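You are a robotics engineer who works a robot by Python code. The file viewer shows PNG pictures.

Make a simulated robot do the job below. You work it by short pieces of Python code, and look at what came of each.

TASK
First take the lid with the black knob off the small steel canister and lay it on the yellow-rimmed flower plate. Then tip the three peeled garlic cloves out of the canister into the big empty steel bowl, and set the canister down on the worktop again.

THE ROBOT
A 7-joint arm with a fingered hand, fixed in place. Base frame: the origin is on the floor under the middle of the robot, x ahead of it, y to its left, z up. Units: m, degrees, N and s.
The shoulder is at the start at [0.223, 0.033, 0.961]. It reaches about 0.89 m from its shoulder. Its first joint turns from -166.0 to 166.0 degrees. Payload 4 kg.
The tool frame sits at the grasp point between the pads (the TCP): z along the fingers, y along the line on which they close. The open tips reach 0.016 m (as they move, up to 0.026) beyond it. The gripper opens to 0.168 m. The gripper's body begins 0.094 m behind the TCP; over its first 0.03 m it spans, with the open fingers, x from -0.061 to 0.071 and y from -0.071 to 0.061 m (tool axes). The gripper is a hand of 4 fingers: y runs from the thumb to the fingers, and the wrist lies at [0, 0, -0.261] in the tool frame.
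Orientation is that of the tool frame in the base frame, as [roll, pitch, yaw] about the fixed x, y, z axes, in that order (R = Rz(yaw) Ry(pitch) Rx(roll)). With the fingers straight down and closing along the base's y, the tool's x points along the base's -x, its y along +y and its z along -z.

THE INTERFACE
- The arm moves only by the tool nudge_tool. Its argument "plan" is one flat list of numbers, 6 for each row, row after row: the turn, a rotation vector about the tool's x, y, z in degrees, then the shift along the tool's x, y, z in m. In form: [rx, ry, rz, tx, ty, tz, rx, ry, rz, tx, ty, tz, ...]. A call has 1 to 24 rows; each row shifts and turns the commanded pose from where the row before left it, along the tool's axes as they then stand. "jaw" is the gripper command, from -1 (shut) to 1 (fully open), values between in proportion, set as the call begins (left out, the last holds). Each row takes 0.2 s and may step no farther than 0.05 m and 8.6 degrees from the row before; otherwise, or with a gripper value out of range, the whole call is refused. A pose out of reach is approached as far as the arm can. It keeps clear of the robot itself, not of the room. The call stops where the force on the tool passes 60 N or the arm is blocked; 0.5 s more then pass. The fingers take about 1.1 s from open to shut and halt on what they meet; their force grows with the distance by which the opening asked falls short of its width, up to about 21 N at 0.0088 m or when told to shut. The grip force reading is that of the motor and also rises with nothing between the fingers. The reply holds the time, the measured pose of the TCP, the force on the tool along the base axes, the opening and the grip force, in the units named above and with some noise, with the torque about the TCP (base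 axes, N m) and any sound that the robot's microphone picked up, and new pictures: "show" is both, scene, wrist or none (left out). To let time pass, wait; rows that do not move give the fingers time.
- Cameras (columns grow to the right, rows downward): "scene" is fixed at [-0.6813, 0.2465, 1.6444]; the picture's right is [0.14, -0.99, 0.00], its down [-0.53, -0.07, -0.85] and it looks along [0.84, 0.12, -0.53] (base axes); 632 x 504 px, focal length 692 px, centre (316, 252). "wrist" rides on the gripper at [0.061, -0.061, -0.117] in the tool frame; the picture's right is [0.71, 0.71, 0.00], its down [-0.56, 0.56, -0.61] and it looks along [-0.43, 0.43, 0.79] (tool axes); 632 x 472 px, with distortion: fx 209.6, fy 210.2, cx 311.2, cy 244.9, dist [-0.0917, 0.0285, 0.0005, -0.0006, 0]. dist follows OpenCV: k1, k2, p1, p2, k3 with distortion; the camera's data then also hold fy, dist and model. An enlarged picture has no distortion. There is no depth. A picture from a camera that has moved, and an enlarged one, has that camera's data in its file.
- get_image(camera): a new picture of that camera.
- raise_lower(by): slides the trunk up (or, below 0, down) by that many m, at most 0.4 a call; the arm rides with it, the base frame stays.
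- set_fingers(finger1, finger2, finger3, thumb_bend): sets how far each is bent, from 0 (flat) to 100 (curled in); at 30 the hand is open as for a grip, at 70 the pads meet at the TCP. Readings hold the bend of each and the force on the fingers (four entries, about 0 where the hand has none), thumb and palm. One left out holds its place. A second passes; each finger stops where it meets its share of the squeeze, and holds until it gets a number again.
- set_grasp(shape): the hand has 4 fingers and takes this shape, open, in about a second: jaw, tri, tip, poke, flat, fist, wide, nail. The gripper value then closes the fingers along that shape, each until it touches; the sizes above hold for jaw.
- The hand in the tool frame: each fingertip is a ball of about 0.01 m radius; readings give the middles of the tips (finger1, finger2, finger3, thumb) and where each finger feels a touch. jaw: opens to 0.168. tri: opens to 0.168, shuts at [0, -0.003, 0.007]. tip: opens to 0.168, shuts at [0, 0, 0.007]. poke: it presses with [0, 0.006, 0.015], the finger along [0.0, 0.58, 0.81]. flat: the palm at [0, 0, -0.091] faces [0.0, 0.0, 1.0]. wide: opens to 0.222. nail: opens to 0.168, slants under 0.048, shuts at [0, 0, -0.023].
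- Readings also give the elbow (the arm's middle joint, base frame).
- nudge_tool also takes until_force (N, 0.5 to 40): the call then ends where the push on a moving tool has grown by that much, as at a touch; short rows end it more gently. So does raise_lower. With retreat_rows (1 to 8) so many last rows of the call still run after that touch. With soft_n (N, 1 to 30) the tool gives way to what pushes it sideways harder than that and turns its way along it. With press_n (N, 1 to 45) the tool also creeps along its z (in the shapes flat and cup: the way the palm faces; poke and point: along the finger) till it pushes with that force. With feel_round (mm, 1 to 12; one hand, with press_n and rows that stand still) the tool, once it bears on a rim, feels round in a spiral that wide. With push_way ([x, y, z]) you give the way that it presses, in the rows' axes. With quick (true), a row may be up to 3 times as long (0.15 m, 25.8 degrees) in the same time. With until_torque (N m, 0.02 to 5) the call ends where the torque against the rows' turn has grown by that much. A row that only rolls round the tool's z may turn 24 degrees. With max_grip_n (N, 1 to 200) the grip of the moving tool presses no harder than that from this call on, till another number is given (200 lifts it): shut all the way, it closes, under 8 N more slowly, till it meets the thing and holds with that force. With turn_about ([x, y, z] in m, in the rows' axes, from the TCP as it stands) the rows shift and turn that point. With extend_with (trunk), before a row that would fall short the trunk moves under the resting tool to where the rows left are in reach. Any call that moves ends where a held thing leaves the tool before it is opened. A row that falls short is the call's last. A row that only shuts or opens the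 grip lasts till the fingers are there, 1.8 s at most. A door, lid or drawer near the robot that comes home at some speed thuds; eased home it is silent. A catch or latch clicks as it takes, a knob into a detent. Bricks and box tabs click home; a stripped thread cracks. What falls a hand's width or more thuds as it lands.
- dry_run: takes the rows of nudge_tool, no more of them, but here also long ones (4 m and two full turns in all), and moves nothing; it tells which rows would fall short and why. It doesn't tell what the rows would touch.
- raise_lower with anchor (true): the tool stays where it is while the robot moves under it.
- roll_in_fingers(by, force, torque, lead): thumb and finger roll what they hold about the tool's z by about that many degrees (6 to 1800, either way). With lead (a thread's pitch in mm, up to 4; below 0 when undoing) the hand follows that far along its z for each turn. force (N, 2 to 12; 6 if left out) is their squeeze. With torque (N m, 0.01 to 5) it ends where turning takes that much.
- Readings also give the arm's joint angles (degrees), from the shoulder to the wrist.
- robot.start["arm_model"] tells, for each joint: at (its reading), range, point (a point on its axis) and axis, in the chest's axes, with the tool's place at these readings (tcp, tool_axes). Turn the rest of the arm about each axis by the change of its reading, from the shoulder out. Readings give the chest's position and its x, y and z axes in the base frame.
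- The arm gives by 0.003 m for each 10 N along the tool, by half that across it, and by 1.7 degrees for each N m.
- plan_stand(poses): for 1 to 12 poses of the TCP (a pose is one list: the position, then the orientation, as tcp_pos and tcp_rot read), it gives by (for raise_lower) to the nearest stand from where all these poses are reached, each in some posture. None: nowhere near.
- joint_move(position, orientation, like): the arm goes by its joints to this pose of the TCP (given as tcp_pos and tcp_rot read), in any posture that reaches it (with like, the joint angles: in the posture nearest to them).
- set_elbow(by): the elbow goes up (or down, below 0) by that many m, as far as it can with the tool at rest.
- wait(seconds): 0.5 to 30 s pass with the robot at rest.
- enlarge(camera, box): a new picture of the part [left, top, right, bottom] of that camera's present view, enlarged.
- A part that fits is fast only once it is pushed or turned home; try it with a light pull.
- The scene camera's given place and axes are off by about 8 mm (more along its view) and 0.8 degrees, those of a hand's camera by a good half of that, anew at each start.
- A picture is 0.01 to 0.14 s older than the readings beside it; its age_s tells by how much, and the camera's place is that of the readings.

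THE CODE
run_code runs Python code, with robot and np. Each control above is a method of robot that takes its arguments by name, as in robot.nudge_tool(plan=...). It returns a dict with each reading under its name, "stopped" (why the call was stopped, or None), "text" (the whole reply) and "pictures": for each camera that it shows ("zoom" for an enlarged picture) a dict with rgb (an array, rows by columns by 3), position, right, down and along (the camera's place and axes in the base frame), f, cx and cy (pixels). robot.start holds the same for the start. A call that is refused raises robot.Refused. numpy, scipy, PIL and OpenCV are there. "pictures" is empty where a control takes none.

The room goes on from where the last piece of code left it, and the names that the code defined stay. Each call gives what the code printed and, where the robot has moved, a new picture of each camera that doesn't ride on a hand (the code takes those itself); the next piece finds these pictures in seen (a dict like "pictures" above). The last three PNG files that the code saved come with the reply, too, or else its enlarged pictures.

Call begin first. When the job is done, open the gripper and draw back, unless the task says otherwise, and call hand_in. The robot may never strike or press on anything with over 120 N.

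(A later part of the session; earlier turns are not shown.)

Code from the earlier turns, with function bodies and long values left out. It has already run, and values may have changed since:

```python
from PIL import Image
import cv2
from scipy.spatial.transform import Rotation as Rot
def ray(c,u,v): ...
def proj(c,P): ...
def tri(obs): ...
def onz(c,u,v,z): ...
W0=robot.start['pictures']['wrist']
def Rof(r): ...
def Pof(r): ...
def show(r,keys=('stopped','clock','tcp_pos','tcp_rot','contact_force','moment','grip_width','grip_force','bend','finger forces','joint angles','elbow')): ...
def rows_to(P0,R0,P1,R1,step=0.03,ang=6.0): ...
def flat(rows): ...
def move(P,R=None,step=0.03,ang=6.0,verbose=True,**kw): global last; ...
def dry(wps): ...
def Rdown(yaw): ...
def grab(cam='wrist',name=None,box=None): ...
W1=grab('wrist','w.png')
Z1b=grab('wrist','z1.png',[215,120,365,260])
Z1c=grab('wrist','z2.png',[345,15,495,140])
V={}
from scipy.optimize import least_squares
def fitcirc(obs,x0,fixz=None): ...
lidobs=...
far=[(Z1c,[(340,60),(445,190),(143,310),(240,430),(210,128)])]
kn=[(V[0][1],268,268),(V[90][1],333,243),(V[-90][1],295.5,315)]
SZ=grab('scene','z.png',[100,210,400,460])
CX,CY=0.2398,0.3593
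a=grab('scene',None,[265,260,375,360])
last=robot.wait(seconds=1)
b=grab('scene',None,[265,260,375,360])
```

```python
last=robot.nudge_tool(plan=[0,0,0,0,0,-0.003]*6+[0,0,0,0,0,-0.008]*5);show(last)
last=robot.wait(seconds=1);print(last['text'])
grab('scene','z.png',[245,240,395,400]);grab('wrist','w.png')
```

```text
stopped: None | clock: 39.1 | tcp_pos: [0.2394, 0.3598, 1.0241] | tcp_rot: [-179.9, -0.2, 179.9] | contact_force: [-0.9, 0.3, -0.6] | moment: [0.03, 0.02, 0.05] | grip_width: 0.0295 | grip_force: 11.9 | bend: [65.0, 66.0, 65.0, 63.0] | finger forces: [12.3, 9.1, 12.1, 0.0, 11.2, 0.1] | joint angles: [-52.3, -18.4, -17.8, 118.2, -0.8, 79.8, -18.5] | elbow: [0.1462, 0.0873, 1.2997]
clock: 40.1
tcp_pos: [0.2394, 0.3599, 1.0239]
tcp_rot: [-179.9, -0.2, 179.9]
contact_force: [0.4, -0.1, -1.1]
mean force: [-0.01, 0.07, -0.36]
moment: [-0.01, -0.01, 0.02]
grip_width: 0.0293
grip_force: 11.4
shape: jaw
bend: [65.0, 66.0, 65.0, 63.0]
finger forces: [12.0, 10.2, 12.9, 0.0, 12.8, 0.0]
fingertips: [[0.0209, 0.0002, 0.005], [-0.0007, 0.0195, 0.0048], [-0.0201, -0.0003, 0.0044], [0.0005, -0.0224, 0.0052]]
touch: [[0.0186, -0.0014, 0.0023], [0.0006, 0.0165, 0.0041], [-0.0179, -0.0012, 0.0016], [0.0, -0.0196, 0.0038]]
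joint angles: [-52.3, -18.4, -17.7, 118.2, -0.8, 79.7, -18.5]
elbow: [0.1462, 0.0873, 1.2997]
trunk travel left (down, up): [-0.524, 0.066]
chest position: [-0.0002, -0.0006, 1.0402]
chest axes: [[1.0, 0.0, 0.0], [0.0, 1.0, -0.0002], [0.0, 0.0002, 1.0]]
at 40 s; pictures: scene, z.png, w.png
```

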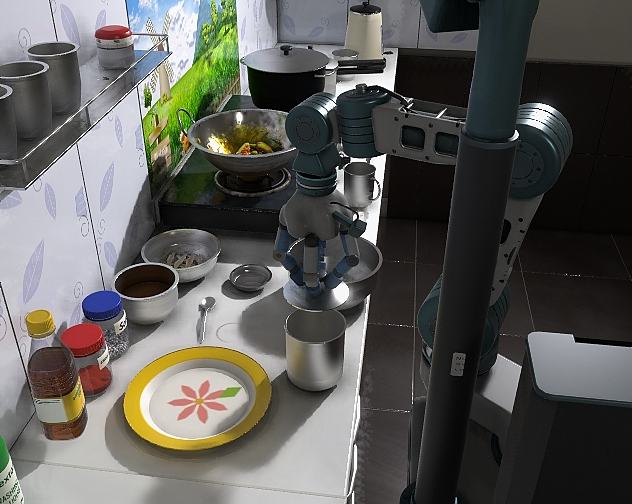

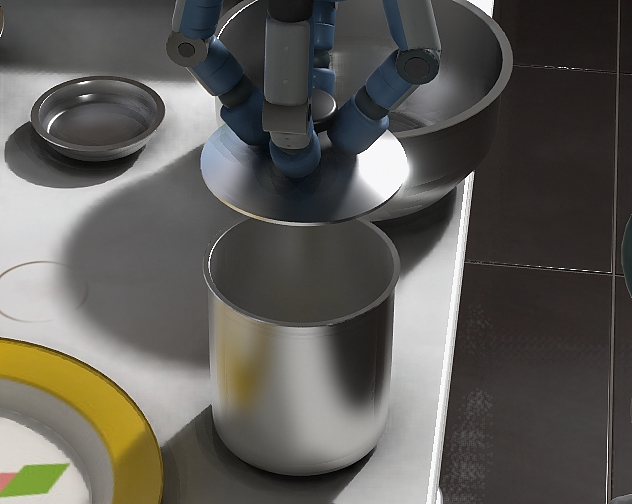

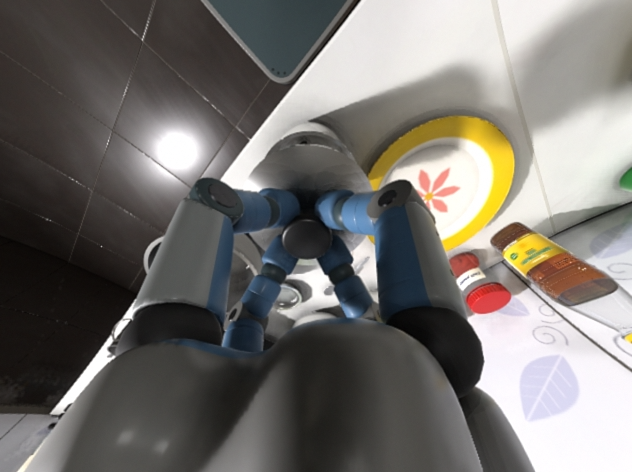

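```python
c=grab('wrist')
print(tri([(V[90][0],284,254),(W1,483,127),(c,429,196)]))
print(onz(c,429,196,0.825),onz(V[90][0],284,254,0.825))
move([0.139,0.541,1.024],Rdown(0),step=0.02)
move([0.139,0.541,0.89],Rdown(0),step=0.015)
grab('scene','z.png',[110,290,290,460]);grab('wrist','w.png')
```

```text
(array([0.1414, 0.5404, 0.8257]), [0.0012, 0.0009, 0.0015])
[0.1417 0.5391 0.825 ] [0.1414 0.5422 0.825 ]
stopped: None | clock: 42.8 | tcp_pos: [0.1402, 0.5421, 1.0221] | tcp_rot: [-180.0, 0.4, -180.0] | contact_force: [0.2, -0.2, -0.2] | moment: [0.04, 0.0, 0.0] | grip_width: 0.0302 | grip_force: 12.0 | bend: [65.0, 66.0, 65.0, 63.0] | finger forces: [12.4, 13.0, 14.5, 0.0, 11.3, 0.0] | joint angles: [-69.7, -17.4, 13.9, 83.8, 2.0, 82.3, -4.6] | elbow: [0.1236, 0.2541, 1.2836]
stopped: None | clock: 45.1 | tcp_pos: [0.1372, 0.5416, 0.8898] | tcp_rot: [180.0, -0.2, 179.9] | contact_force: [0.5, -0.1, 0.1] | moment: [0.05, 0.0, 0.01] | grip_width: 0.0292 | grip_force: 11.6 | bend: [65.0, 66.0, 65.0, 63.0] | finger forces: [14.8, 11.8, 13.9, 0.0, 11.3, 0.0] | joint angles: [-67.5, -20.2, 20.8, 101.3, -0.4, 57.9, -1.8] | elbow: [0.1285, 0.2783, 1.2737]
at 45 s; pictures: scene, z.png, w.png
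```

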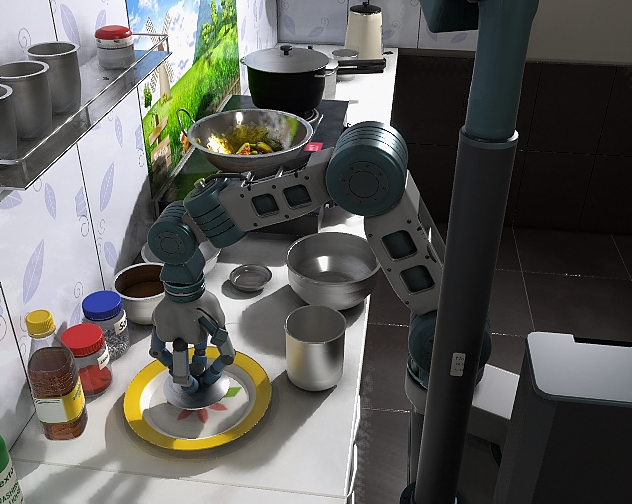

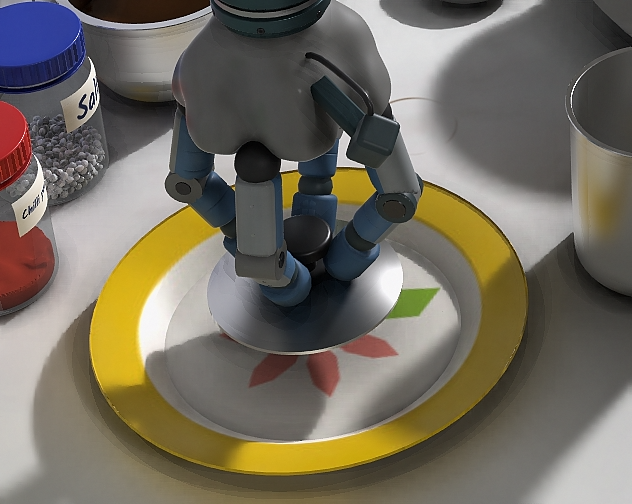

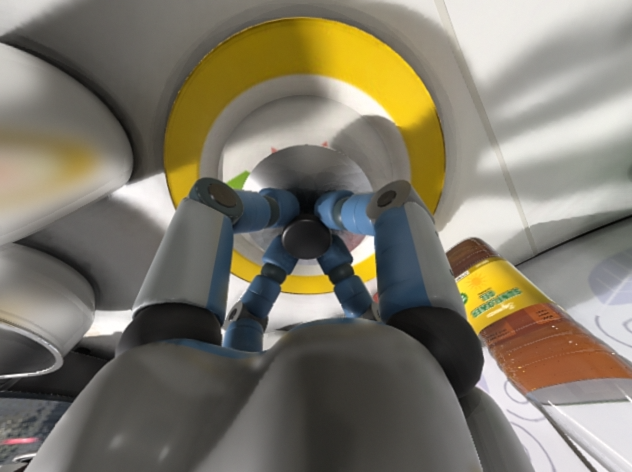

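```python
move([0.141,0.541,0.875],Rdown(0),step=0.005,until_force=2.5)
last=robot.nudge_tool(plan=[0,0,0,0,0,0.0015]*22,until_force=2.5);print(last['text'])
grab('scene','z.png',[110,290,290,460])
```

```text
stopped: None | clock: 46.4 | tcp_pos: [0.1426, 0.54, 0.8749] | tcp_rot: [179.9, 0.1, 179.9] | contact_force: [-0.4, -0.3, -1.1] | moment: [0.0, -0.01, 0.0] | grip_width: 0.0293 | grip_force: 12.2 | bend: [65.0, 66.0, 65.0, 63.0] | finger forces: [15.2, 11.6, 14.5, 0.1, 11.2, 0.0] | joint angles: [-67.1, -20.5, 22.0, 102.7, 0.4, 55.2, -2.7] | elbow: [0.1288, 0.2845, 1.269]
clock: 50.4
tcp_pos: [0.142, 0.5396, 0.854]
tcp_rot: [-179.9, 0.1, 179.9]
contact_force: [0.6, 0.0, 0.3]
moment: [-0.08, 0.0, 0.05]
grip_width: 0.0298
grip_force: 12.4
shape: jaw
bend: [65.0, 66.0, 65.0, 63.0]
finger forces: [14.0, 12.8, 14.6, 0.0, 13.8, 0.1]
fingertips: [[0.0198, 0.0003, 0.0051], [-0.0007, 0.0195, 0.0048], [-0.0201, -0.0003, 0.0044], [0.0005, -0.0224, 0.0052]]
touch: [[0.0167, -0.0015, 0.0021], [-0.0004, 0.0173, 0.0061], [-0.017, -0.0014, 0.0024], [-0.0001, -0.0196, 0.0076]]
joint angles: [-66.9, -20.8, 24.4, 104.1, 0.4, 51.7, -2.5]
elbow: [0.13, 0.291, 1.2646]
joints allow a turn about the tool's z of: [190.0, -170.0]
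trunk travel left (down, up): [-0.524, 0.066]
chest position: [-0.0002, -0.0006, 1.0402]
chest axes: [[1.0, 0.0, 0.0], [0.0, 1.0, -0.0002], [0.0, 0.0002, 1.0]]
stopped in row 18: the force on the tool changed by as much as was asked; the commanded pose now lies on the row's line, as far along as the tool got
at 50 s; pictures: scene, z.png
```

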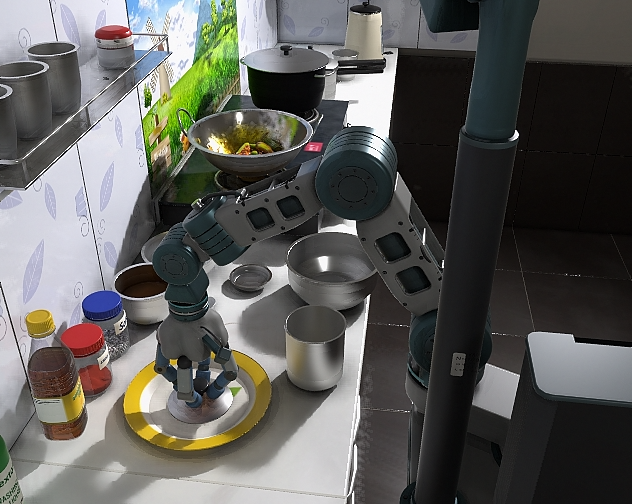

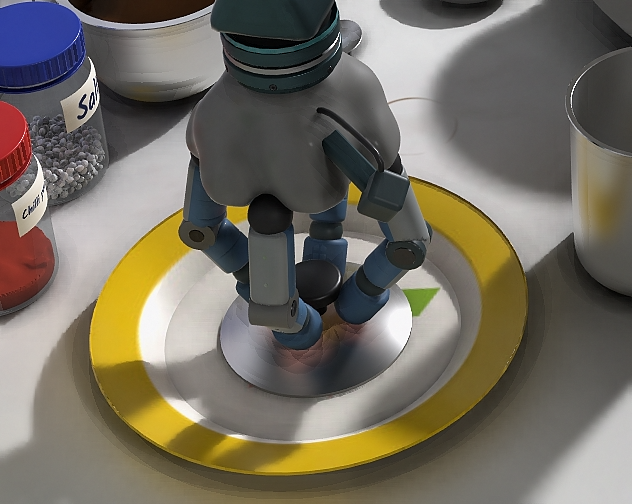

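```python
last=robot.nudge_tool(plan=[0]*6,jaw=-0.15)
last=robot.wait(seconds=1);show(last)
move([0.142,0.54,0.90],Rdown(0),step=0.008)
move([0.142,0.54,1.02],Rdown(0),step=0.03)
grab('scene','z.png',[110,290,290,460])
move([0.28,0.40,1.02],Rdown(0),step=0.03,jaw=1)
last=robot.wait(seconds=1)
c=grab('wrist','w.png');uv=proj(c,[CX,CY,0.90])[0]
ZC=grab('wrist','z2.png',[uv[0]-85,uv[1]-75,uv[0]+85,uv[1]+75]);WC=c
```

```text
stopped: None | clock: 52.7 | tcp_pos: [0.1421, 0.5398, 0.8537] | tcp_rot: [-180.0, 0.2, 179.9] | contact_force: [-0.2, -0.4, 0.1] | moment: [0.01, -0.03, 0.02] | grip_width: 0.0718 | grip_force: 0.1 | bend: [53.0, 53.0, 53.0, 53.0] | finger forces: [0.0, 0.1, 0.0, 0.1, 0.1, 0.0] | joint angles: [-66.9, -20.9, 24.3, 104.2, 0.4, 51.4, -2.5] | elbow: [0.1308, 0.292, 1.2651]
stopped: None | clock: 54.3 | tcp_pos: [0.1427, 0.5407, 0.899] | tcp_rot: [179.9, -0.1, -179.7] | contact_force: [-0.9, 1.1, 0.3] | moment: [0.01, 0.02, -0.01] | grip_width: 0.0718 | grip_force: 0.1 | bend: [53.0, 53.0, 53.0, 53.0] | finger forces: [0.0, 0.0, 0.1, 0.0, 0.1, 0.1] | joint angles: [-66.8, -20.6, 19.9, 100.6, -0.1, 59.4, -2.8] | elbow: [0.1327, 0.274, 1.2772]
stopped: None | clock: 55.9 | tcp_pos: [0.1404, 0.5407, 1.0213] | tcp_rot: [-179.6, 0.0, 179.8] | contact_force: [0.2, -0.4, -0.8] | moment: [-0.01, -0.03, 0.0] | grip_width: 0.0719 | grip_force: 0.0 | bend: [53.0, 53.0, 53.0, 53.0] | finger forces: [0.1, 0.0, 0.0, 0.0, 0.1, 0.0] | joint angles: [-68.4, -18.7, 14.3, 83.6, -0.1, 82.4, -2.6] | elbow: [0.1265, 0.2553, 1.2881]
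stopped: None | clock: 57.8 | tcp_pos: [0.2809, 0.4006, 1.0164] | tcp_rot: [179.9, -0.1, -179.9] | contact_force: [0.5, 0.4, 0.0] | moment: [-0.03, -0.02, -0.02] | grip_width: 0.1681 | grip_force: 0.1 | bend: [30.0, 30.0, 30.0, 30.0] | finger forces: [0.1, 0.1, 0.1, 0.0, 0.1, 0.1] | joint angles: [-48.1, -19.6, -5.7, 108.3, -1.0, 77.3, -21.3] | elbow: [0.1727, 0.133, 1.3054]
at 59 s; pictures: scene, z.png, w.png, z2.png
```

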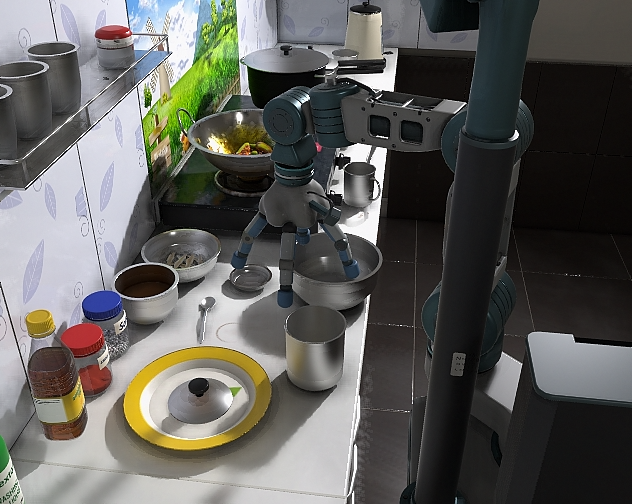

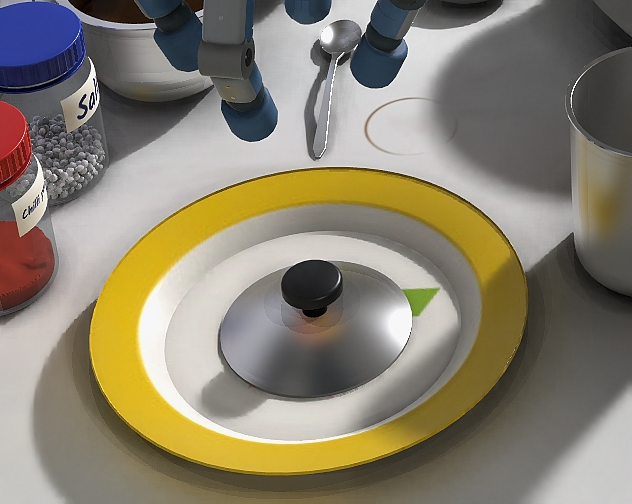

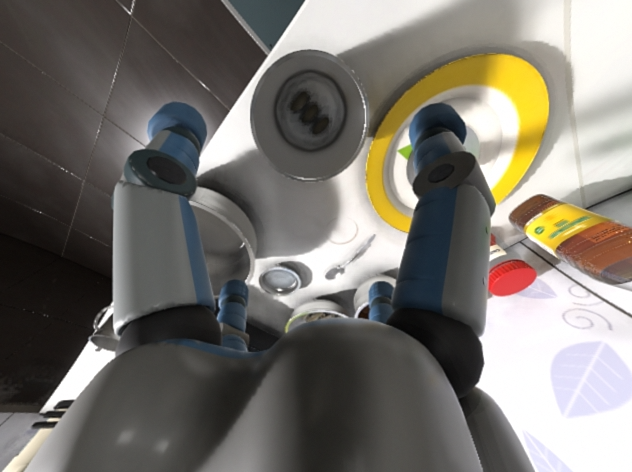

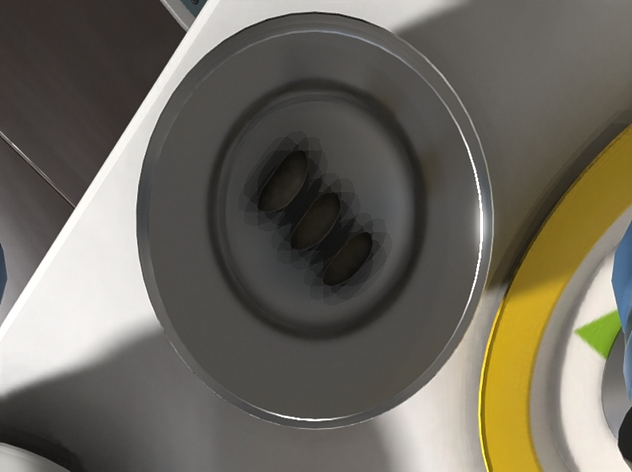

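```python
B={}
for k,(P,yaw) in enumerate([([0.44,0.33,1.08],0),([0.53,0.37,1.08],60),([0.50,0.33,1.08],120)]):
    move(P,Rdown(yaw),ang=8)
    last=robot.wait(seconds=0.5)
    c=grab('wrist');uv=proj(c,[0.495,0.355,0.88])[0]
    z=grab('wrist',None,[uv[0]-115,uv[1]-100,uv[0]+115,uv[1]+100])
    B[k]=(c,z)
    Image.fromarray(np.hstack([c['rgb'],z['rgb']])).save(f'b{k}.png')
```

```text
stopped: None | clock: 60.7 | tcp_pos: [0.4418, 0.3274, 1.0821] | tcp_rot: [179.9, 0.3, -179.8] | contact_force: [0.8, 0.8, -1.5] | moment: [-0.05, -0.03, -0.02] | grip_width: 0.1681 | grip_force: 0.1 | bend: [30.0, 30.0, 30.0, 30.0] | finger forces: [0.0, 0.0, 0.1, 0.0, 0.1, 0.1] | joint angles: [-33.5, -9.5, 3.6, 85.2, -5.3, 90.9, -41.9] | elbow: [0.2358, 0.1242, 1.2972]
stopped: None | clock: 63.2 | tcp_pos: [0.5308, 0.3698, 1.0802] | tcp_rot: [-180.0, -0.3, -119.9] | contact_force: [0.7, -0.2, 0.0] | moment: [0.0, -0.03, 0.0] | grip_width: 0.1681 | grip_force: 0.0 | bend: [30.0, 30.0, 30.0, 30.0] | finger forces: [0.0, 0.0, 0.0, 0.1, 0.1, 0.1] | joint angles: [-27.8, -14.3, 30.2, 48.5, 0.0, 101.6, -108.0] | elbow: [0.3279, 0.1858, 1.2496]
stopped: None | clock: 65.6 | tcp_pos: [0.4987, 0.3303, 1.0789] | tcp_rot: [-179.8, 0.1, -59.5] | contact_force: [0.7, 0.1, -0.1] | moment: [0.0, 0.01, 0.03] | grip_width: 0.1681 | grip_force: 0.1 | bend: [30.0, 30.0, 30.0, 30.0] | finger forces: [0.1, 0.0, 0.1, 0.1, 0.0, 0.0] | joint angles: [-14.6, -31.4, 18.6, 66.0, 0.4, 95.1, -164.8] | elbow: [0.3002, 0.1272, 1.279]
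at 66 s; pictures: scene, b0.png, b1.png, b2.png
```

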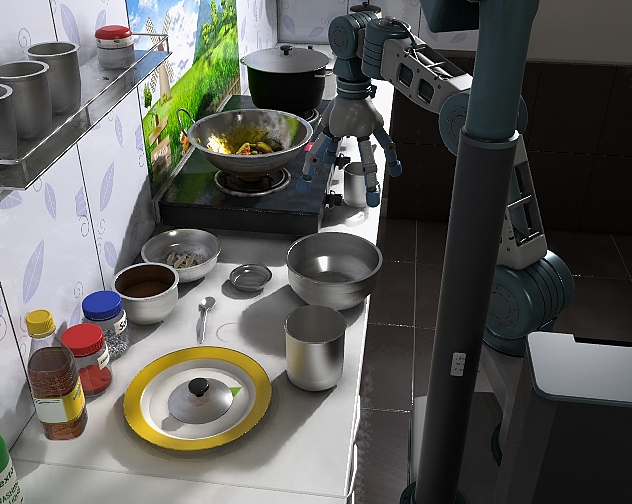

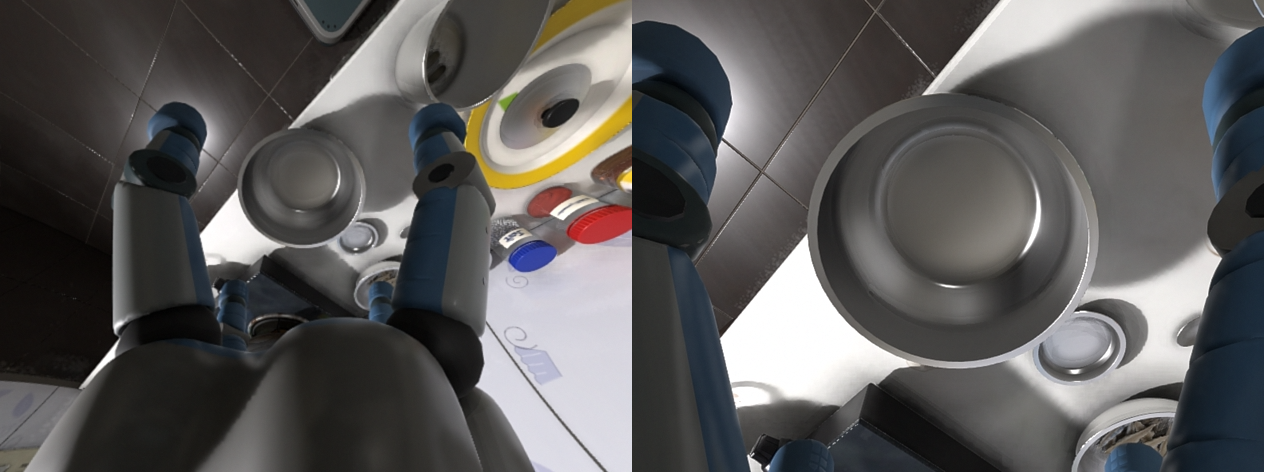

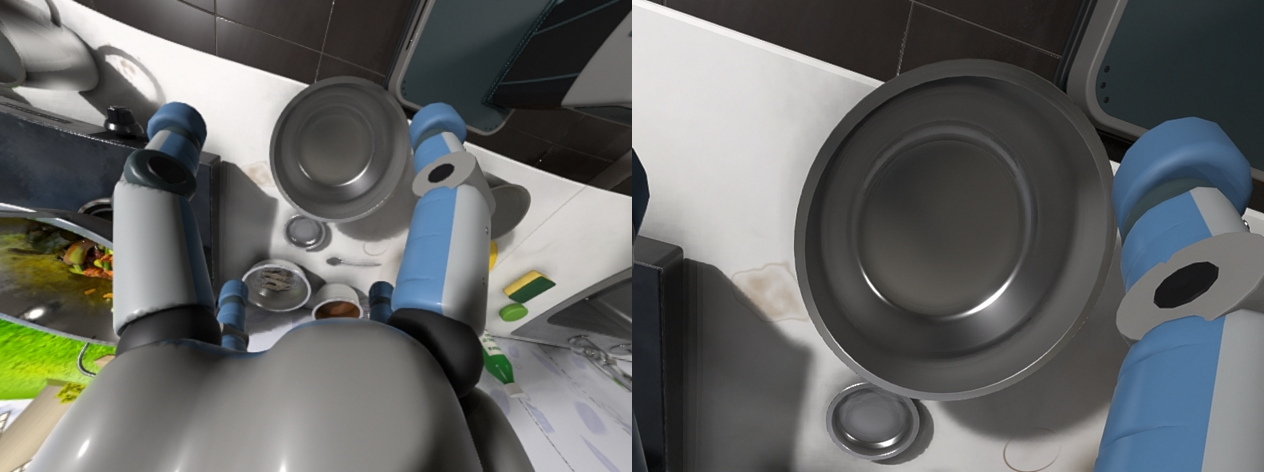

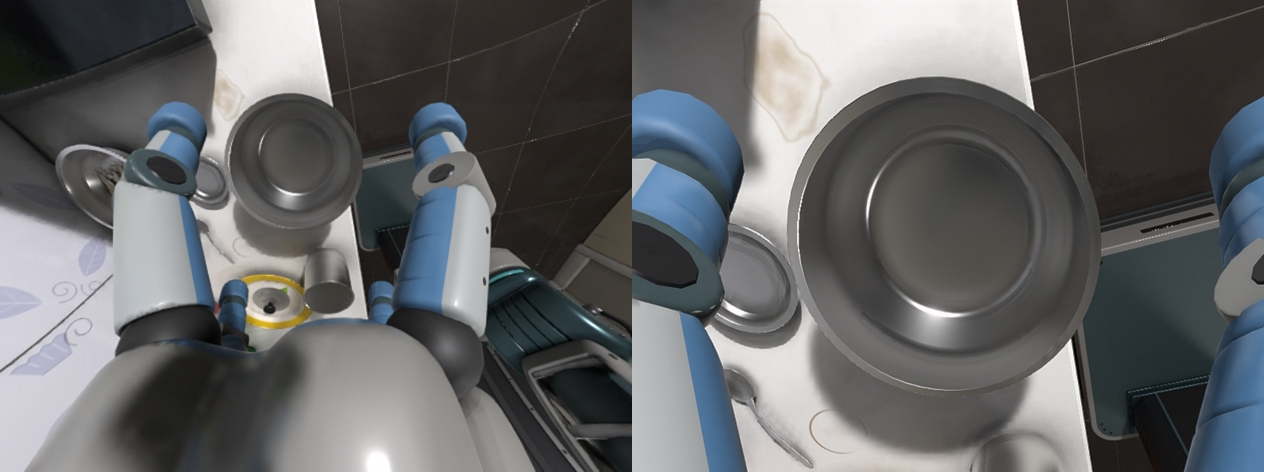

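```python
bo=[(B[0][1],[(322,94),(466,235),(320,368),(176,230)]),(B[1][1],[(335,59),(162,245),(312,400),(488,205)]),(B[2][1],[(305,77),(156,232),(320,394),(468,240)]),(Z1b,[(310,79),(482,250),(320,406),(139,230)])]
print('bowl',fitcirc(bo,[.49,.36,.88,.1]),fitcirc(bo[:3],[.49,.36,.88,.1]))
print('can',fitcirc([(ZC,[(315,13),(494,225),(315,429),(137,215)])],[.24,.36,.93,.05],fixz=0.929))
print('bowl floor',fitcirc([(B[2][1],[(320,143),(243,222),(320,302),(397,225)]),(B[0][1],[(330,134),(255,205),(330,280),(403,208)])],[.49,.36,.82,.05]))
for c,u,v in [(B[2][1],386,5),(B[2][1],452,460),(B[1][1],5,2),(B[1][1],260,76),(ZC,205,5),(ZC,5,325)]: print('edge',onz(c,u,v,0.818))
print('stove corner',onz(B[1][0],220,155,0.90),onz(B[2][0],208,28,0.90),tri([(B[1][0],220,155),(B[0][0],265,255)]))
AM=robot.start['arm_model']
def fk(q,full=False):
    # chest frame
    T=np.eye(4);pts=[]
    for i in range(7):
        a=np.array(AM['axis'][i],float);a/=np.linalg.norm(a);p=np.array(AM['point'][i])
        pts.append((T@np.r_[p,1])[:3])
        R=Rot.from_rotvec(a*np.radians(q[i]-AM['at'][i])).as_matrix()
        M=np.eye(4);M[:3,:3]=R;M[:3,3]=p-R@p;T=T@M
    P=(T@np.r_[AM['tcp'],1])[:3];R=T[:3,:3]@np.array(AM['tool_axes']).T
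    return (P,R,np.array(pts)) if full else (P,R)
P,R=fk(last['joint angles']);print(P+last['chest position'],Rot.from_matrix(R).as_euler('xyz',degrees=True),last['tcp_pos'],last['tcp_rot'])
```

```text
bowl (array([0.4903, 0.3571, 0.9019, 0.0978]), np.float64(0.0021)) (array([0.4906, 0.3569, 0.903 , 0.0973]), np.float64(0.002))
can (array([0.2389, 0.3584, 0.929 , 0.0523]), np.float64(0.0001))
bowl floor (array([0.4906, 0.3594, 0.8179, 0.0601]), np.float64(0.0019))
edge [0.6051 0.2819 0.818 ]
edge [0.2247 0.2901 0.818 ]
edge [0.7063 0.2825 0.818 ]
edge [0.5507 0.2765 0.818 ]
edge [0.2203 0.2811 0.818 ]
edge [0.3767 0.2818 0.818 ]
stove corner [0.6539 0.3893 0.9   ] [0.6609 0.3986 0.9   ] (array([0.6742, 0.411 , 0.8407]), [0.0011, 0.0011])
[0.4987 0.3297 1.0793] [-179.8221    0.1187  -59.7004] [0.4987, 0.3304, 1.0789] [-179.9, 0.2, -59.9]
at 66 s; pictures: none, as the robot has not moved
```

```python
TH=np.radians(25);DEP=0.041;RC=0.051;HC=0.112
BOWL=np.array([0.4905,0.357,0.906]);RB=0.0975
CAN=np.array([0.2395,0.359,0.932])
def frames(psi,beta,th=None):
    th=TH if th is None else th
    e=np.array([np.cos(np.radians(psi)),np.sin(np.radians(psi)),0]);Z=np.array([0,0,1.]);b=np.radians(beta)
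    a=np.cos(b)*Z-np.sin(b)*e;d=-np.cos(b)*e-np.sin(b)*Z
    z=-np.cos(th)*a+np.sin(th)*d;u=np.cos(th)*d+np.sin(th)*a;v=np.cross(u,z)
    R=np.stack([(v-u)/2**.5,(v+u)/2**.5,z],1)
    return e,a,d,R
def pose_rim(rim,psi,beta):
    e,a,d,R=frames(psi,beta);return rim-DEP*a-0.007*R[:,2],R
def pose_lip(lip,psi,beta):
    e,a,d,R=frames(psi,beta);return pose_rim(lip-RC*d,psi,beta)
# hand as spheres (tool frame)
HS=[]
for ang in range(0,360,90):
    c,s_=np.cos(np.radians(ang)),np.sin(np.radians(ang))
    for (r0,z0),(r1,z1) in [((0.048,-0.092),(0.080,-0.045)),((0.080,-0.045),(0.064,0.007))]:
        for t in np.linspace(0,1,6): r=r0+(r1-r0)*t;HS.append([r*c,r*s_,z0+(z1-z0)*t,0.014])
for ang in range(0,360,15):
    c,s_=np.cos(np.radians(ang)),np.sin(np.radians(ang))
    for r,z in [(0.045,-0.108),(0.04,-0.125),(0.025,-0.15),(0.018,-0.18),(0.03,-0.21),(0.04,-0.26)]: HS.append([r*c,r*s_,z,0.02])
HS.append([0.065,-0.065,-0.125,0.025]);HS=np.array(HS)
def clear(lip,psi,beta):
    e,a,d,R=frames(psi,beta);P,R=pose_lip(lip,psi,beta);w=np.cross(a,d)
    pts=[np.r_[lip-RC*d-h*a+RC*(np.cos(t)*d+np.sin(t)*w),0] for h in np.linspace(0,HC,12) for t in np.linspace(0,2*np.pi,36)]
    H=np.c_[HS[:,:3]@R.T+P,HS[:,3]];out=[]
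    for X in (np.array(pts),H):
        rr=np.hypot(X[:,0]-BOWL[0],X[:,1]-BOWL[1])
        dz=np.maximum(X[:,2]-BOWL[2],0)
        out.append(float((np.hypot(np.abs(rr-(RB-0.003))-0.003,dz)-X[:,3]).min()))
    return out
psi=50
e=frames(psi,0)[0]
for beta in [50,60,70,80,90,100,110,120,130,140]:
    for zl in np.arange(0.90,1.05,0.002):
        lip=np.r_[(BOWL+0.025*e)[:2],zl]
        if min(clear(lip,psi,beta))>0.018: break
    print(beta,round(zl,3),np.round(clear(lip,psi,beta),3),pose_lip(lip,psi,beta)[0])
ZL={45:1.02,60:0.985,75:0.955,90:0.932,100:0.93,110:0.93,120:0.938,130:0.955,140:0.975}
def zl(beta): return float(np.interp(beta,list(ZL),list(ZL.values())))
for psi in [20,45,65,90]:
    e=frames(psi,0)[0];print('psi',psi)
    wps=[(np.array([0.35,0.35,1.08]),Rdown(0)),(np.array([0.30,0.35,1.08]),Rdown(-90)),pose_rim(CAN+[0,0,0.13],psi,0),pose_rim(CAN,psi,0),pose_rim(CAN+[0,0,0.13],psi,0)]
    wps+=[pose_lip(np.r_[(BOWL+0.025*e)[:2],zl(b)],psi,b) for b in ZL]
    dry(wps)
```

```text
50 0.992 [0.019 0.07 ] [0.5459 0.4231 1.0111]
60 0.97 [0.019 0.053] [0.5432 0.4198 0.9994]
70 0.952 [0.019 0.04 ] [0.5394 0.4152 0.9909]
80 0.938 [0.019 0.032] [0.5345 0.4095 0.9851]
90 0.924 [0.018 0.024] [0.5288 0.4027 0.978 ]
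100 0.914 [0.02  0.021] [0.5225 0.3951 0.9732]
110 0.912 [0.028 0.018] [0.5156 0.387  0.9746]
120 0.932 [0.056 0.019] [0.5085 0.3785 0.9961]
130 0.952 [0.077 0.019] [0.5013 0.3699 1.0156]
140 0.972 [0.092 0.018] [0.4943 0.3616 1.0332]
psi 20
would fall short: row 11, 12, 13, 14 (row 11: joint 2, 7 at its end (1 is at the shoulder); short by 0.005 m and 4.0 degrees; another posture of the arm reaches the last pose; with extend_with the robot looks for a place from which the rows are in reach)
fingertips at the last pose, as now bent (base frame): [[0.499, 0.289, 1.099], [0.552, 0.308, 0.979], [0.506, 0.433, 0.979], [0.454, 0.414, 1.099]]
psi 45
would fall short: row 13, 14 (row 13: joint 2, 7 at its end (1 is at the shoulder); short by 0.011 m and 5.0 degrees; another posture of the arm reaches the last pose; with extend_with the robot looks for a place from which the rows are in reach)
fingertips at the last pose, as now bent (base frame): [[0.527, 0.299, 1.099], [0.567, 0.339, 0.979], [0.473, 0.432, 0.979], [0.433, 0.392, 1.099]]
psi 65
would fall short: row 7, 8, 9, 10, 11, 12, 13, 14 (row 7: joint 4 at its end (1 is at the shoulder); short by 0.014 m and 11.0 degrees; another posture of the arm reaches the last pose; with extend_with the robot looks for a place from which the rows are in reach)
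fingertips at the last pose, as now bent (base frame): [[0.545, 0.314, 1.099], [0.569, 0.366, 0.979], [0.449, 0.421, 0.979], [0.424, 0.371, 1.099]]
psi 90
every row is in reach
fingertips at the last pose, as now bent (base frame): [[0.558, 0.341, 1.099], [0.558, 0.397, 0.979], [0.426, 0.397, 0.979], [0.425, 0.341, 1.099]]
at 66 s; pictures: scene
```

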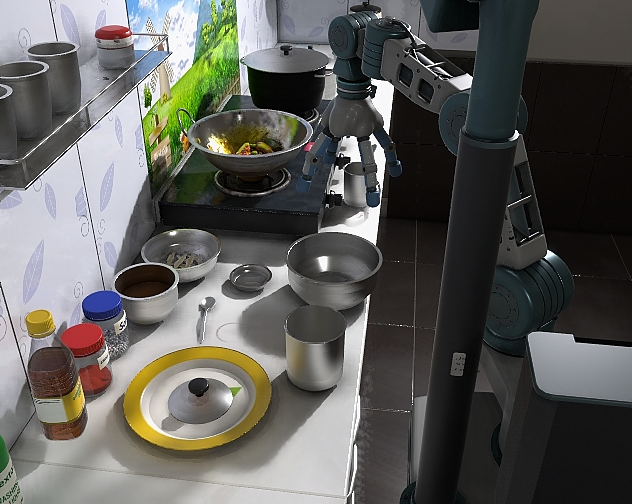

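```python
PSI=90;E=frames(PSI,0)[0]
def path(wps,step=0.03,ang=6.0,verbose=True,**kw):
    global last
    P0,R0=Pof(last),Rof(last);rows=[]
    for P,R in wps:
        rows+=rows_to(P0,R0,np.array(P,float),R,step,ang);P0,R0=np.array(P,float),R
    for i in range(0,len(rows),24):
        last=robot.nudge_tool(plan=flat(rows[i:i+24]),**kw)
        if last['stopped']: break
    if verbose: show(last)
    return last
def lipP(b,dz=0,off=0.025): return pose_lip(np.r_[(BOWL+off*E)[:2],zl(b)+dz],PSI,b)
path([(np.array([0.42,0.35,1.08]),Rdown(0)),(np.array([0.30,0.35,1.08]),Rdown(-90))],ang=8)
path([pose_rim(CAN+[0,0,0.16],PSI,0)],ang=8,jaw=0.3)
ims=[]
path([lipP(45,0.06)]);ims.append(grab('scene')['rgb'])
for b in [60,75,90,105,120,135]:
    path([lipP(b,0.06)],ang=4);print('   err',Pof(last)-lipP(b,0.06)[0])
    if last['stopped']: break
    if b in (90,120,135): ims.append(grab('scene')['rgb'])
while len(ims)<4: ims.append(ims[-1])
Image.fromarray(np.vstack([np.hstack(ims[:2]),np.hstack(ims[2:4])])).save('f.png')
grab('wrist','w.png');print(last['text'])
```

```text
stopped: None | clock: 72.6 | tcp_pos: [0.3005, 0.3505, 1.0795] | tcp_rot: [-179.8, 0.0, 89.7] | contact_force: [-0.6, -1.1, 0.4] | moment: [-0.01, -0.01, -0.02] | grip_width: 0.1681 | grip_force: 0.0 | bend: [30.0, 30.0, 30.0, 30.0] | finger forces: [0.1, 0.0, 0.0, 0.0, 0.0, 0.0] | joint angles: [-62.6, 1.5, -10.7, 100.6, 38.0, 90.1, 23.4] | elbow: [0.1296, 0.1367, 1.3038]
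stopped: None | clock: 76.5 | tcp_pos: [0.2393, 0.3599, 1.0556] | tcp_rot: [162.4, 16.1, 43.2] | contact_force: [-1.1, 0.6, -0.5] | moment: [-0.11, -0.15, 0.03] | grip_width: 0.1094 | grip_force: 0.1 | bend: [44.0, 44.0, 44.0, 44.0] | finger forces: [0.1, 0.0, 0.1, 0.1, 0.1, 0.1] | joint angles: [-71.9, -9.0, 16.6, 97.1, 84.6, 85.5, 41.5] | elbow: [0.1283, 0.2646, 1.3499]
stopped: None | clock: 77.2 | tcp_pos: [0.2397, 0.3599, 1.0555] | tcp_rot: [162.2, 16.1, 43.1] | contact_force: [0.3, -0.3, -0.1] | moment: [-0.02, -0.02, -0.02] | grip_width: 0.1094 | grip_force: 0.1 | bend: [44.0, 44.0, 44.0, 44.0] | finger forces: [0.1, 0.1, 0.0, 0.0, 0.1, 0.0] | joint angles: [-71.3, -10.0, 16.7, 97.1, 84.8, 85.6, 41.8] | elbow: [0.1289, 0.2671, 1.3463]
stopped: None | clock: 81.4 | tcp_pos: [0.4913, 0.441, 1.0747] | tcp_rot: [-153.5, -23.9, 39.3] | contact_force: [0.5, -0.3, -0.6] | moment: [0.0, -0.01, -0.01] | grip_width: 0.1096 | grip_force: 0.0 | bend: [44.0, 44.0, 44.0, 44.0] | finger forces: [0.1, 0.1, 0.0, 0.1, 0.0, 0.0] | joint angles: [-50.6, 33.5, 15.8, 95.9, -50.4, 44.2, 105.5] | elbow: [0.267, 0.1592, 1.3503]
   err [0.0008 0.002  0.0003]
stopped: None | clock: 83.3 | tcp_pos: [0.4915, 0.428, 1.0591] | tcp_rot: [-140.0, -32.8, 32.9] | contact_force: [0.0, 0.6, -0.2] | moment: [-0.01, 0.0, 0.01] | grip_width: 0.1096 | grip_force: 0.1 | bend: [44.0, 44.0, 44.0, 44.0] | finger forces: [0.0, 0.1, 0.0, 0.1, 0.1, 0.0] | joint angles: [-46.9, 39.2, 15.8, 109.8, -59.0, 27.7, 94.3] | elbow: [0.2812, 0.1335, 1.3411]
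   err [ 0.001  -0.0014  0.0009]
stopped: None | clock: 84.5 | tcp_pos: [0.4909, 0.4177, 1.0467] | tcp_rot: [-123.4, -39.8, 22.9] | contact_force: [0.0, 0.5, -0.8] | moment: [0.0, 0.02, 0.01] | grip_width: 0.1096 | grip_force: 0.1 | bend: [44.0, 44.0, 44.0, 44.0] | finger forces: [0.0, 0.0, 0.0, 0.0, 0.0, 0.0] | joint angles: [-42.7, 43.1, 23.9, 119.8, -69.7, 14.8, 78.5] | elbow: [0.3199, 0.1101, 1.3247]
   err [0.0004 0.001  0.0007]
stopped: None | clock: 85.7 | tcp_pos: [0.4906, 0.4009, 1.0493] | tcp_rot: [-103.8, -44.0, 9.6] | contact_force: [0.1, 0.4, 0.1] | moment: [-0.02, 0.01, -0.03] | grip_width: 0.1096 | grip_force: 0.1 | bend: [44.0, 44.0, 44.0, 44.0] | finger forces: [0.1, 0.1, 0.0, 0.1, 0.0, 0.1] | joint angles: [-38.5, 44.9, 36.2, 123.9, -82.8, 9.2, 63.8] | elbow: [0.3723, 0.0818, 1.2914]
   err [ 0.0001 -0.0006 -0.0018]
stopped: None | clock: 89.8 | tcp_pos: [0.491, 0.3855, 1.0626] | tcp_rot: [-83.1, -44.8, -5.0] | contact_force: [-0.3, -0.5, -0.6] | moment: [-0.03, 0.0, -0.04] | grip_width: 0.1096 | grip_force: 0.1 | bend: [44.0, 44.0, 44.0, 44.0] | finger forces: [0.1, 0.1, 0.0, 0.0, 0.1, 0.0] | joint angles: [52.6, -80.5, 57.7, 84.3, -75.8, -25.0, 84.9] | elbow: [0.3711, -0.0203, 1.2002]
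   err [0.0005 0.0005 0.0005]
stopped: None | clock: 91.2 | tcp_pos: [0.4884, 0.3682, 1.0868] | tcp_rot: [-62.8, -41.9, -19.0] | contact_force: [0.0, 0.0, 0.2] | moment: [-0.01, -0.02, 0.03] | grip_width: 0.1096 | grip_force: 0.0 | bend: [44.0, 44.0, 44.0, 44.0] | finger forces: [0.1, 0.0, 0.0, 0.1, 0.0, 0.0] | joint angles: [62.9, -90.8, 64.4, 67.9, -83.3, -33.2, 89.6] | elbow: [0.358, -0.0276, 1.1205]
   err [-0.0021 -0.0002 -0.0009]
clock: 91.2
tcp_pos: [0.4884, 0.3682, 1.0868]
tcp_rot: [-62.8, -41.9, -19.0]
contact_force: [0.0, 0.0, 0.2]
moment: [-0.01, -0.02, 0.03]
grip_width: 0.1096
grip_force: 0.0
shape: jaw
bend: [44.0, 44.0, 44.0, 44.0]
finger forces: [0.1, 0.0, 0.0, 0.1, 0.0, 0.0]
fingertips: [[0.0638, -0.0006, 0.0069], [0.0003, 0.0637, 0.0064], [-0.0637, -0.0002, 0.007], [-0.0001, -0.0641, 0.0071]]
joint angles: [62.9, -90.8, 64.4, 67.9, -83.3, -33.2, 89.6]
elbow: [0.358, -0.0276, 1.1205]
joints allow a turn about the tool's z of: [80.0, -290.0]
trunk travel left (down, up): [-0.566, 0.024]
chest position: [-0.0, 0.001, 1.0401]
chest axes: [[1.0, 0.0, 0.0], [0.0, 1.0, 0.0], [0.0, 0.0, 1.0]]
at 91 s; pictures: scene, f.png, w.png
```

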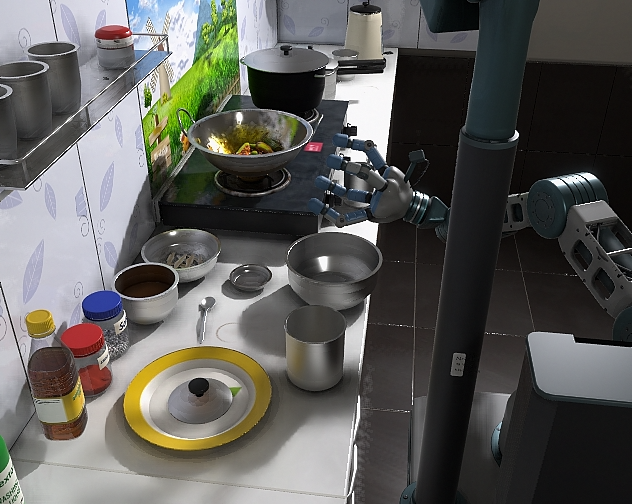

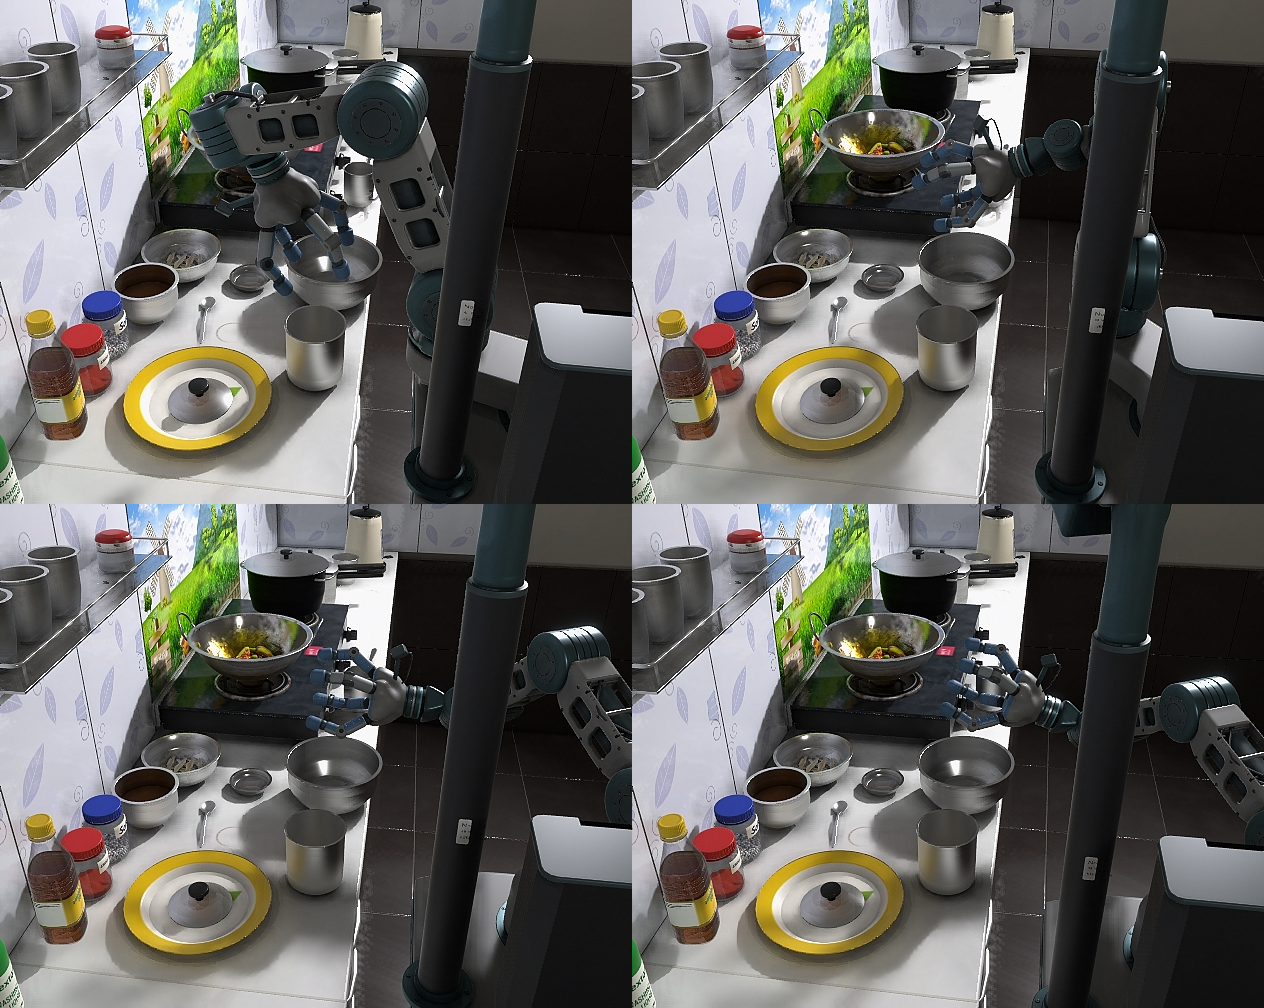

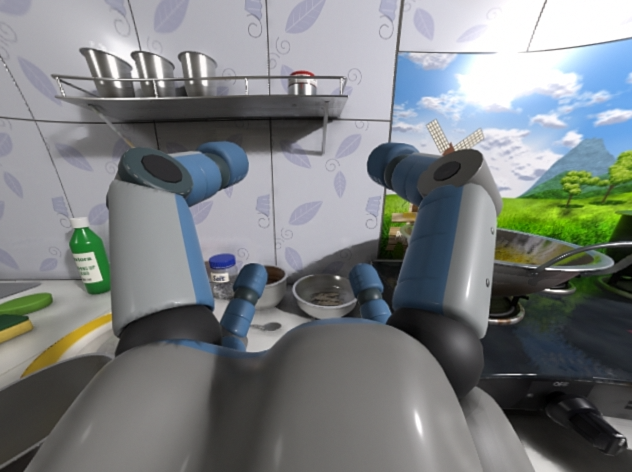

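```python
def tail(r):
    return ' / '.join(l for l in r['text'].split('\n') if l.split(':')[0] not in ('clock','tcp_pos','tcp_rot','contact_force','moment','grip_width','grip_force','shape','bend','finger forces','fingertips','joint angles','elbow','chest position','chest axes',"joints allow a turn about the tool's z of"))
def path(wps,step=0.03,ang=6.0,verbose=True,**kw):
    global last
    P0,R0=Pof(last),Rof(last);rows=[]
    for P,R in wps:
        rows+=rows_to(P0,R0,np.array(P,float),R,step,ang);P0,R0=np.array(P,float),R
    for i in range(0,len(rows),24):
        last=robot.nudge_tool(plan=flat(rows[i:i+24]),**kw)
        if last['stopped'] or 'short' in last['text']: break
    ep=np.linalg.norm(Pof(last)-P0);er=np.degrees(Rot.from_matrix(Rof(last).T@R0).magnitude())
    if verbose: print(f"t {last['clock']} P {last['tcp_pos']} err {ep:.4f} {er:.1f} q {last['joint angles']} F {last['contact_force']} ff {last['finger forces']} | {tail(last)}")
    return ep<0.007 and er<2.5 and not last['stopped']
def rollz(R,deg): return R@Rot.from_euler('z',deg,degrees=True).as_matrix()
ok=True
for b in [120,105,90,75,60,50]:
    ok=ok and path([lipP(b,0.06)],ang=5)
Rp=frames(-90,0)[3];Rq=frames(90,50)[3]
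print(np.degrees(Rot.from_matrix(Rq.T@Rp).as_rotvec()))
PM=np.array([0.38,0.38,1.06])
ok=ok and path([(PM,Rq)])
ok=ok and path([(PM,rollz(Rq,-90)),(PM,rollz(Rq,-180))],ang=8)
ok=ok and path([pose_rim(CAN+[0,0,0.15],-90,0)])
dry([pose_rim(CAN+[0,0,0.07],-90,0),pose_rim(CAN,-90,0)])
grab('wrist','w.png')
```

```text
t 92.3 P [0.4912, 0.3848, 1.0642] err 0.0023 0.5 q [63.6, -92.0, 54.8, 72.7, -70.0, -21.0, 100.4] F [-0.5, -0.5, 0.3] ff [0.0, 0.1, 0.0, 0.0, 0.1, 0.0] | trunk travel left (down, up): [-0.524, 0.066]
t 93.6 P [0.4904, 0.4022, 1.0501] err 0.0012 0.3 q [60.0, -91.7, 45.3, 75.7, -57.5, -7.0, 108.7] F [-0.2, 0.1, -0.6] ff [0.0, 0.0, 0.0, 0.1, 0.0, 0.1] | trunk travel left (down, up): [-0.525, 0.065]
t 94.7 P [0.49, 0.4149, 1.0453] err 0.0019 0.3 q [51.6, -88.0, 38.4, 72.9, -48.1, 11.8, 117.7] F [-1.3, -0.8, 0.2] ff [0.1, 0.0, 0.0, 0.0, 0.1, 0.0] | trunk travel left (down, up): [-0.518, 0.072]
t 95.8 P [0.4902, 0.4295, 1.0586] err 0.0005 0.5 q [37.9, -79.2, 33.5, 66.6, -43.2, 32.5, 125.9] F [-0.7, -0.2, 0.2] ff [0.0, 0.1, 0.0, 0.0, 0.0, 0.0] | trunk travel left (down, up): [-0.525, 0.065]
t 97.2 P [0.4919, 0.4405, 1.0737] err 0.0022 0.2 q [15.8, -59.2, 32.6, 54.7, -49.7, 57.1, 139.0] F [0.4, -0.1, 0.2] ff [0.0, 0.1, 0.1, 0.0, 0.0, 0.0] | trunk travel left (down, up): [-0.525, 0.065]
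t 98.6 P [0.4901, 0.4419, 1.0876] err 0.0014 0.2 q [-23.5, -9.6, 28.3, 53.0, -75.6, 68.8, 155.3] F [0.0, 0.6, -0.2] ff [0.1, 0.0, 0.1, 0.1, 0.0, 0.0] | trunk travel left (down, up): [-0.525, 0.065]
[  0.  -0. 180.]
t 100.3 P [0.3808, 0.381, 1.0591] err 0.0016 0.3 q [-4.9, -47.0, -3.6, 102.5, -29.0, 57.8, 124.7] F [0.8, 0.1, 0.5] ff [0.0, 0.0, 0.1, 0.0, 0.0, 0.0] | trunk travel left (down, up): [-0.525, 0.065]
t 105.6 P [0.3793, 0.3796, 1.0603] err 0.0009 0.7 q [1.2, -55.0, -1.1, 99.8, -28.6, 57.4, -54.1] F [0.0, 0.1, 0.3] ff [0.0, 0.0, 0.0, 0.0, 0.1, 0.0] | trunk travel left (down, up): [-0.525, 0.065]
t 107.1 P [0.2391, 0.3553, 1.0484] err 0.0014 0.6 q [-10.3, -75.6, -23.2, 122.3, -2.1, 56.2, -46.8] F [0.1, 0.1, -0.4] ff [0.0, 0.0, 0.0, 0.1, 0.0, 0.1] | trunk travel left (down, up): [-0.525, 0.065]
every row is in reach
fingertips at the last pose, as now bent (base frame): [[0.194, 0.319, 0.871], [0.194, 0.401, 0.91], [0.284, 0.402, 0.909], [0.284, 0.319, 0.871]]
at 107 s; pictures: scene, w.png
```

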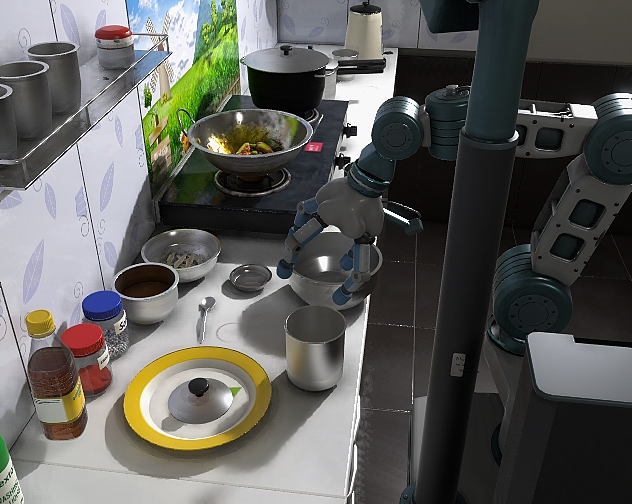

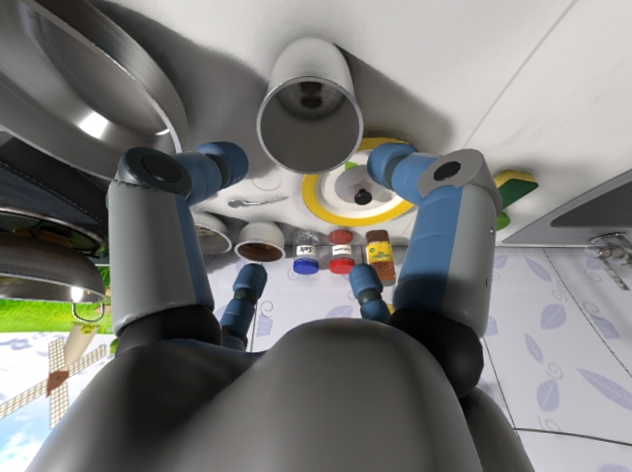

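```python
def circ(C,r,a=(0,0,1),n=72):
    a=np.array(a,float);p=np.cross(a,[1,0,0.01]);p/=np.linalg.norm(p);q=np.cross(a,p)
    t=np.linspace(0,2*np.pi,n);return np.array(C)+r*(np.outer(np.cos(t),p)+np.outer(np.sin(t),q))
def overlay(c,curves,name=None):
    im=c['rgb'].copy()
    for X in curves:
        for u,v in proj(c,X):
            if np.isfinite(u) and abs(u)<5000 and abs(v)<5000: cv2.circle(im,(int(round(u)),int(round(v))),1,(255,0,0),-1)
    if name: Image.fromarray(im).save(name)
    return im
last=robot.nudge_tool(plan=[0]*6,jaw=0.9)
path([pose_rim(CAN+[0,0,0.075],-90,0)],step=0.015,until_force=4)
last=robot.wait(seconds=0.5);print(last['fingertips'])
ZD=grab('wrist',None,[190,40,430,260])
overlay(ZD,[circ(CAN,RC),circ(CAN-[0,0,0.10],RC)],'w.png')
grab('scene','z.png',[240,240,400,400])
```

```text
t 111.4 P [0.2393, 0.3596, 0.973] err 0.0036 0.5 q [-9.0, -75.2, -18.8, 134.5, -3.8, 39.3, -48.1] F [0.1, -0.1, 0.6] ff [0.0, 0.0, 0.0, 0.1, 0.0, 0.0] | trunk travel left (down, up): [-0.525, 0.065]
[[0.0893, 0.0001, 0.007], [-0.0006, 0.089, 0.0071], [-0.0889, -0.0007, 0.0078], [-0.0001, -0.0896, 0.0067]]
at 112 s; pictures: scene, w.png, z.png
```

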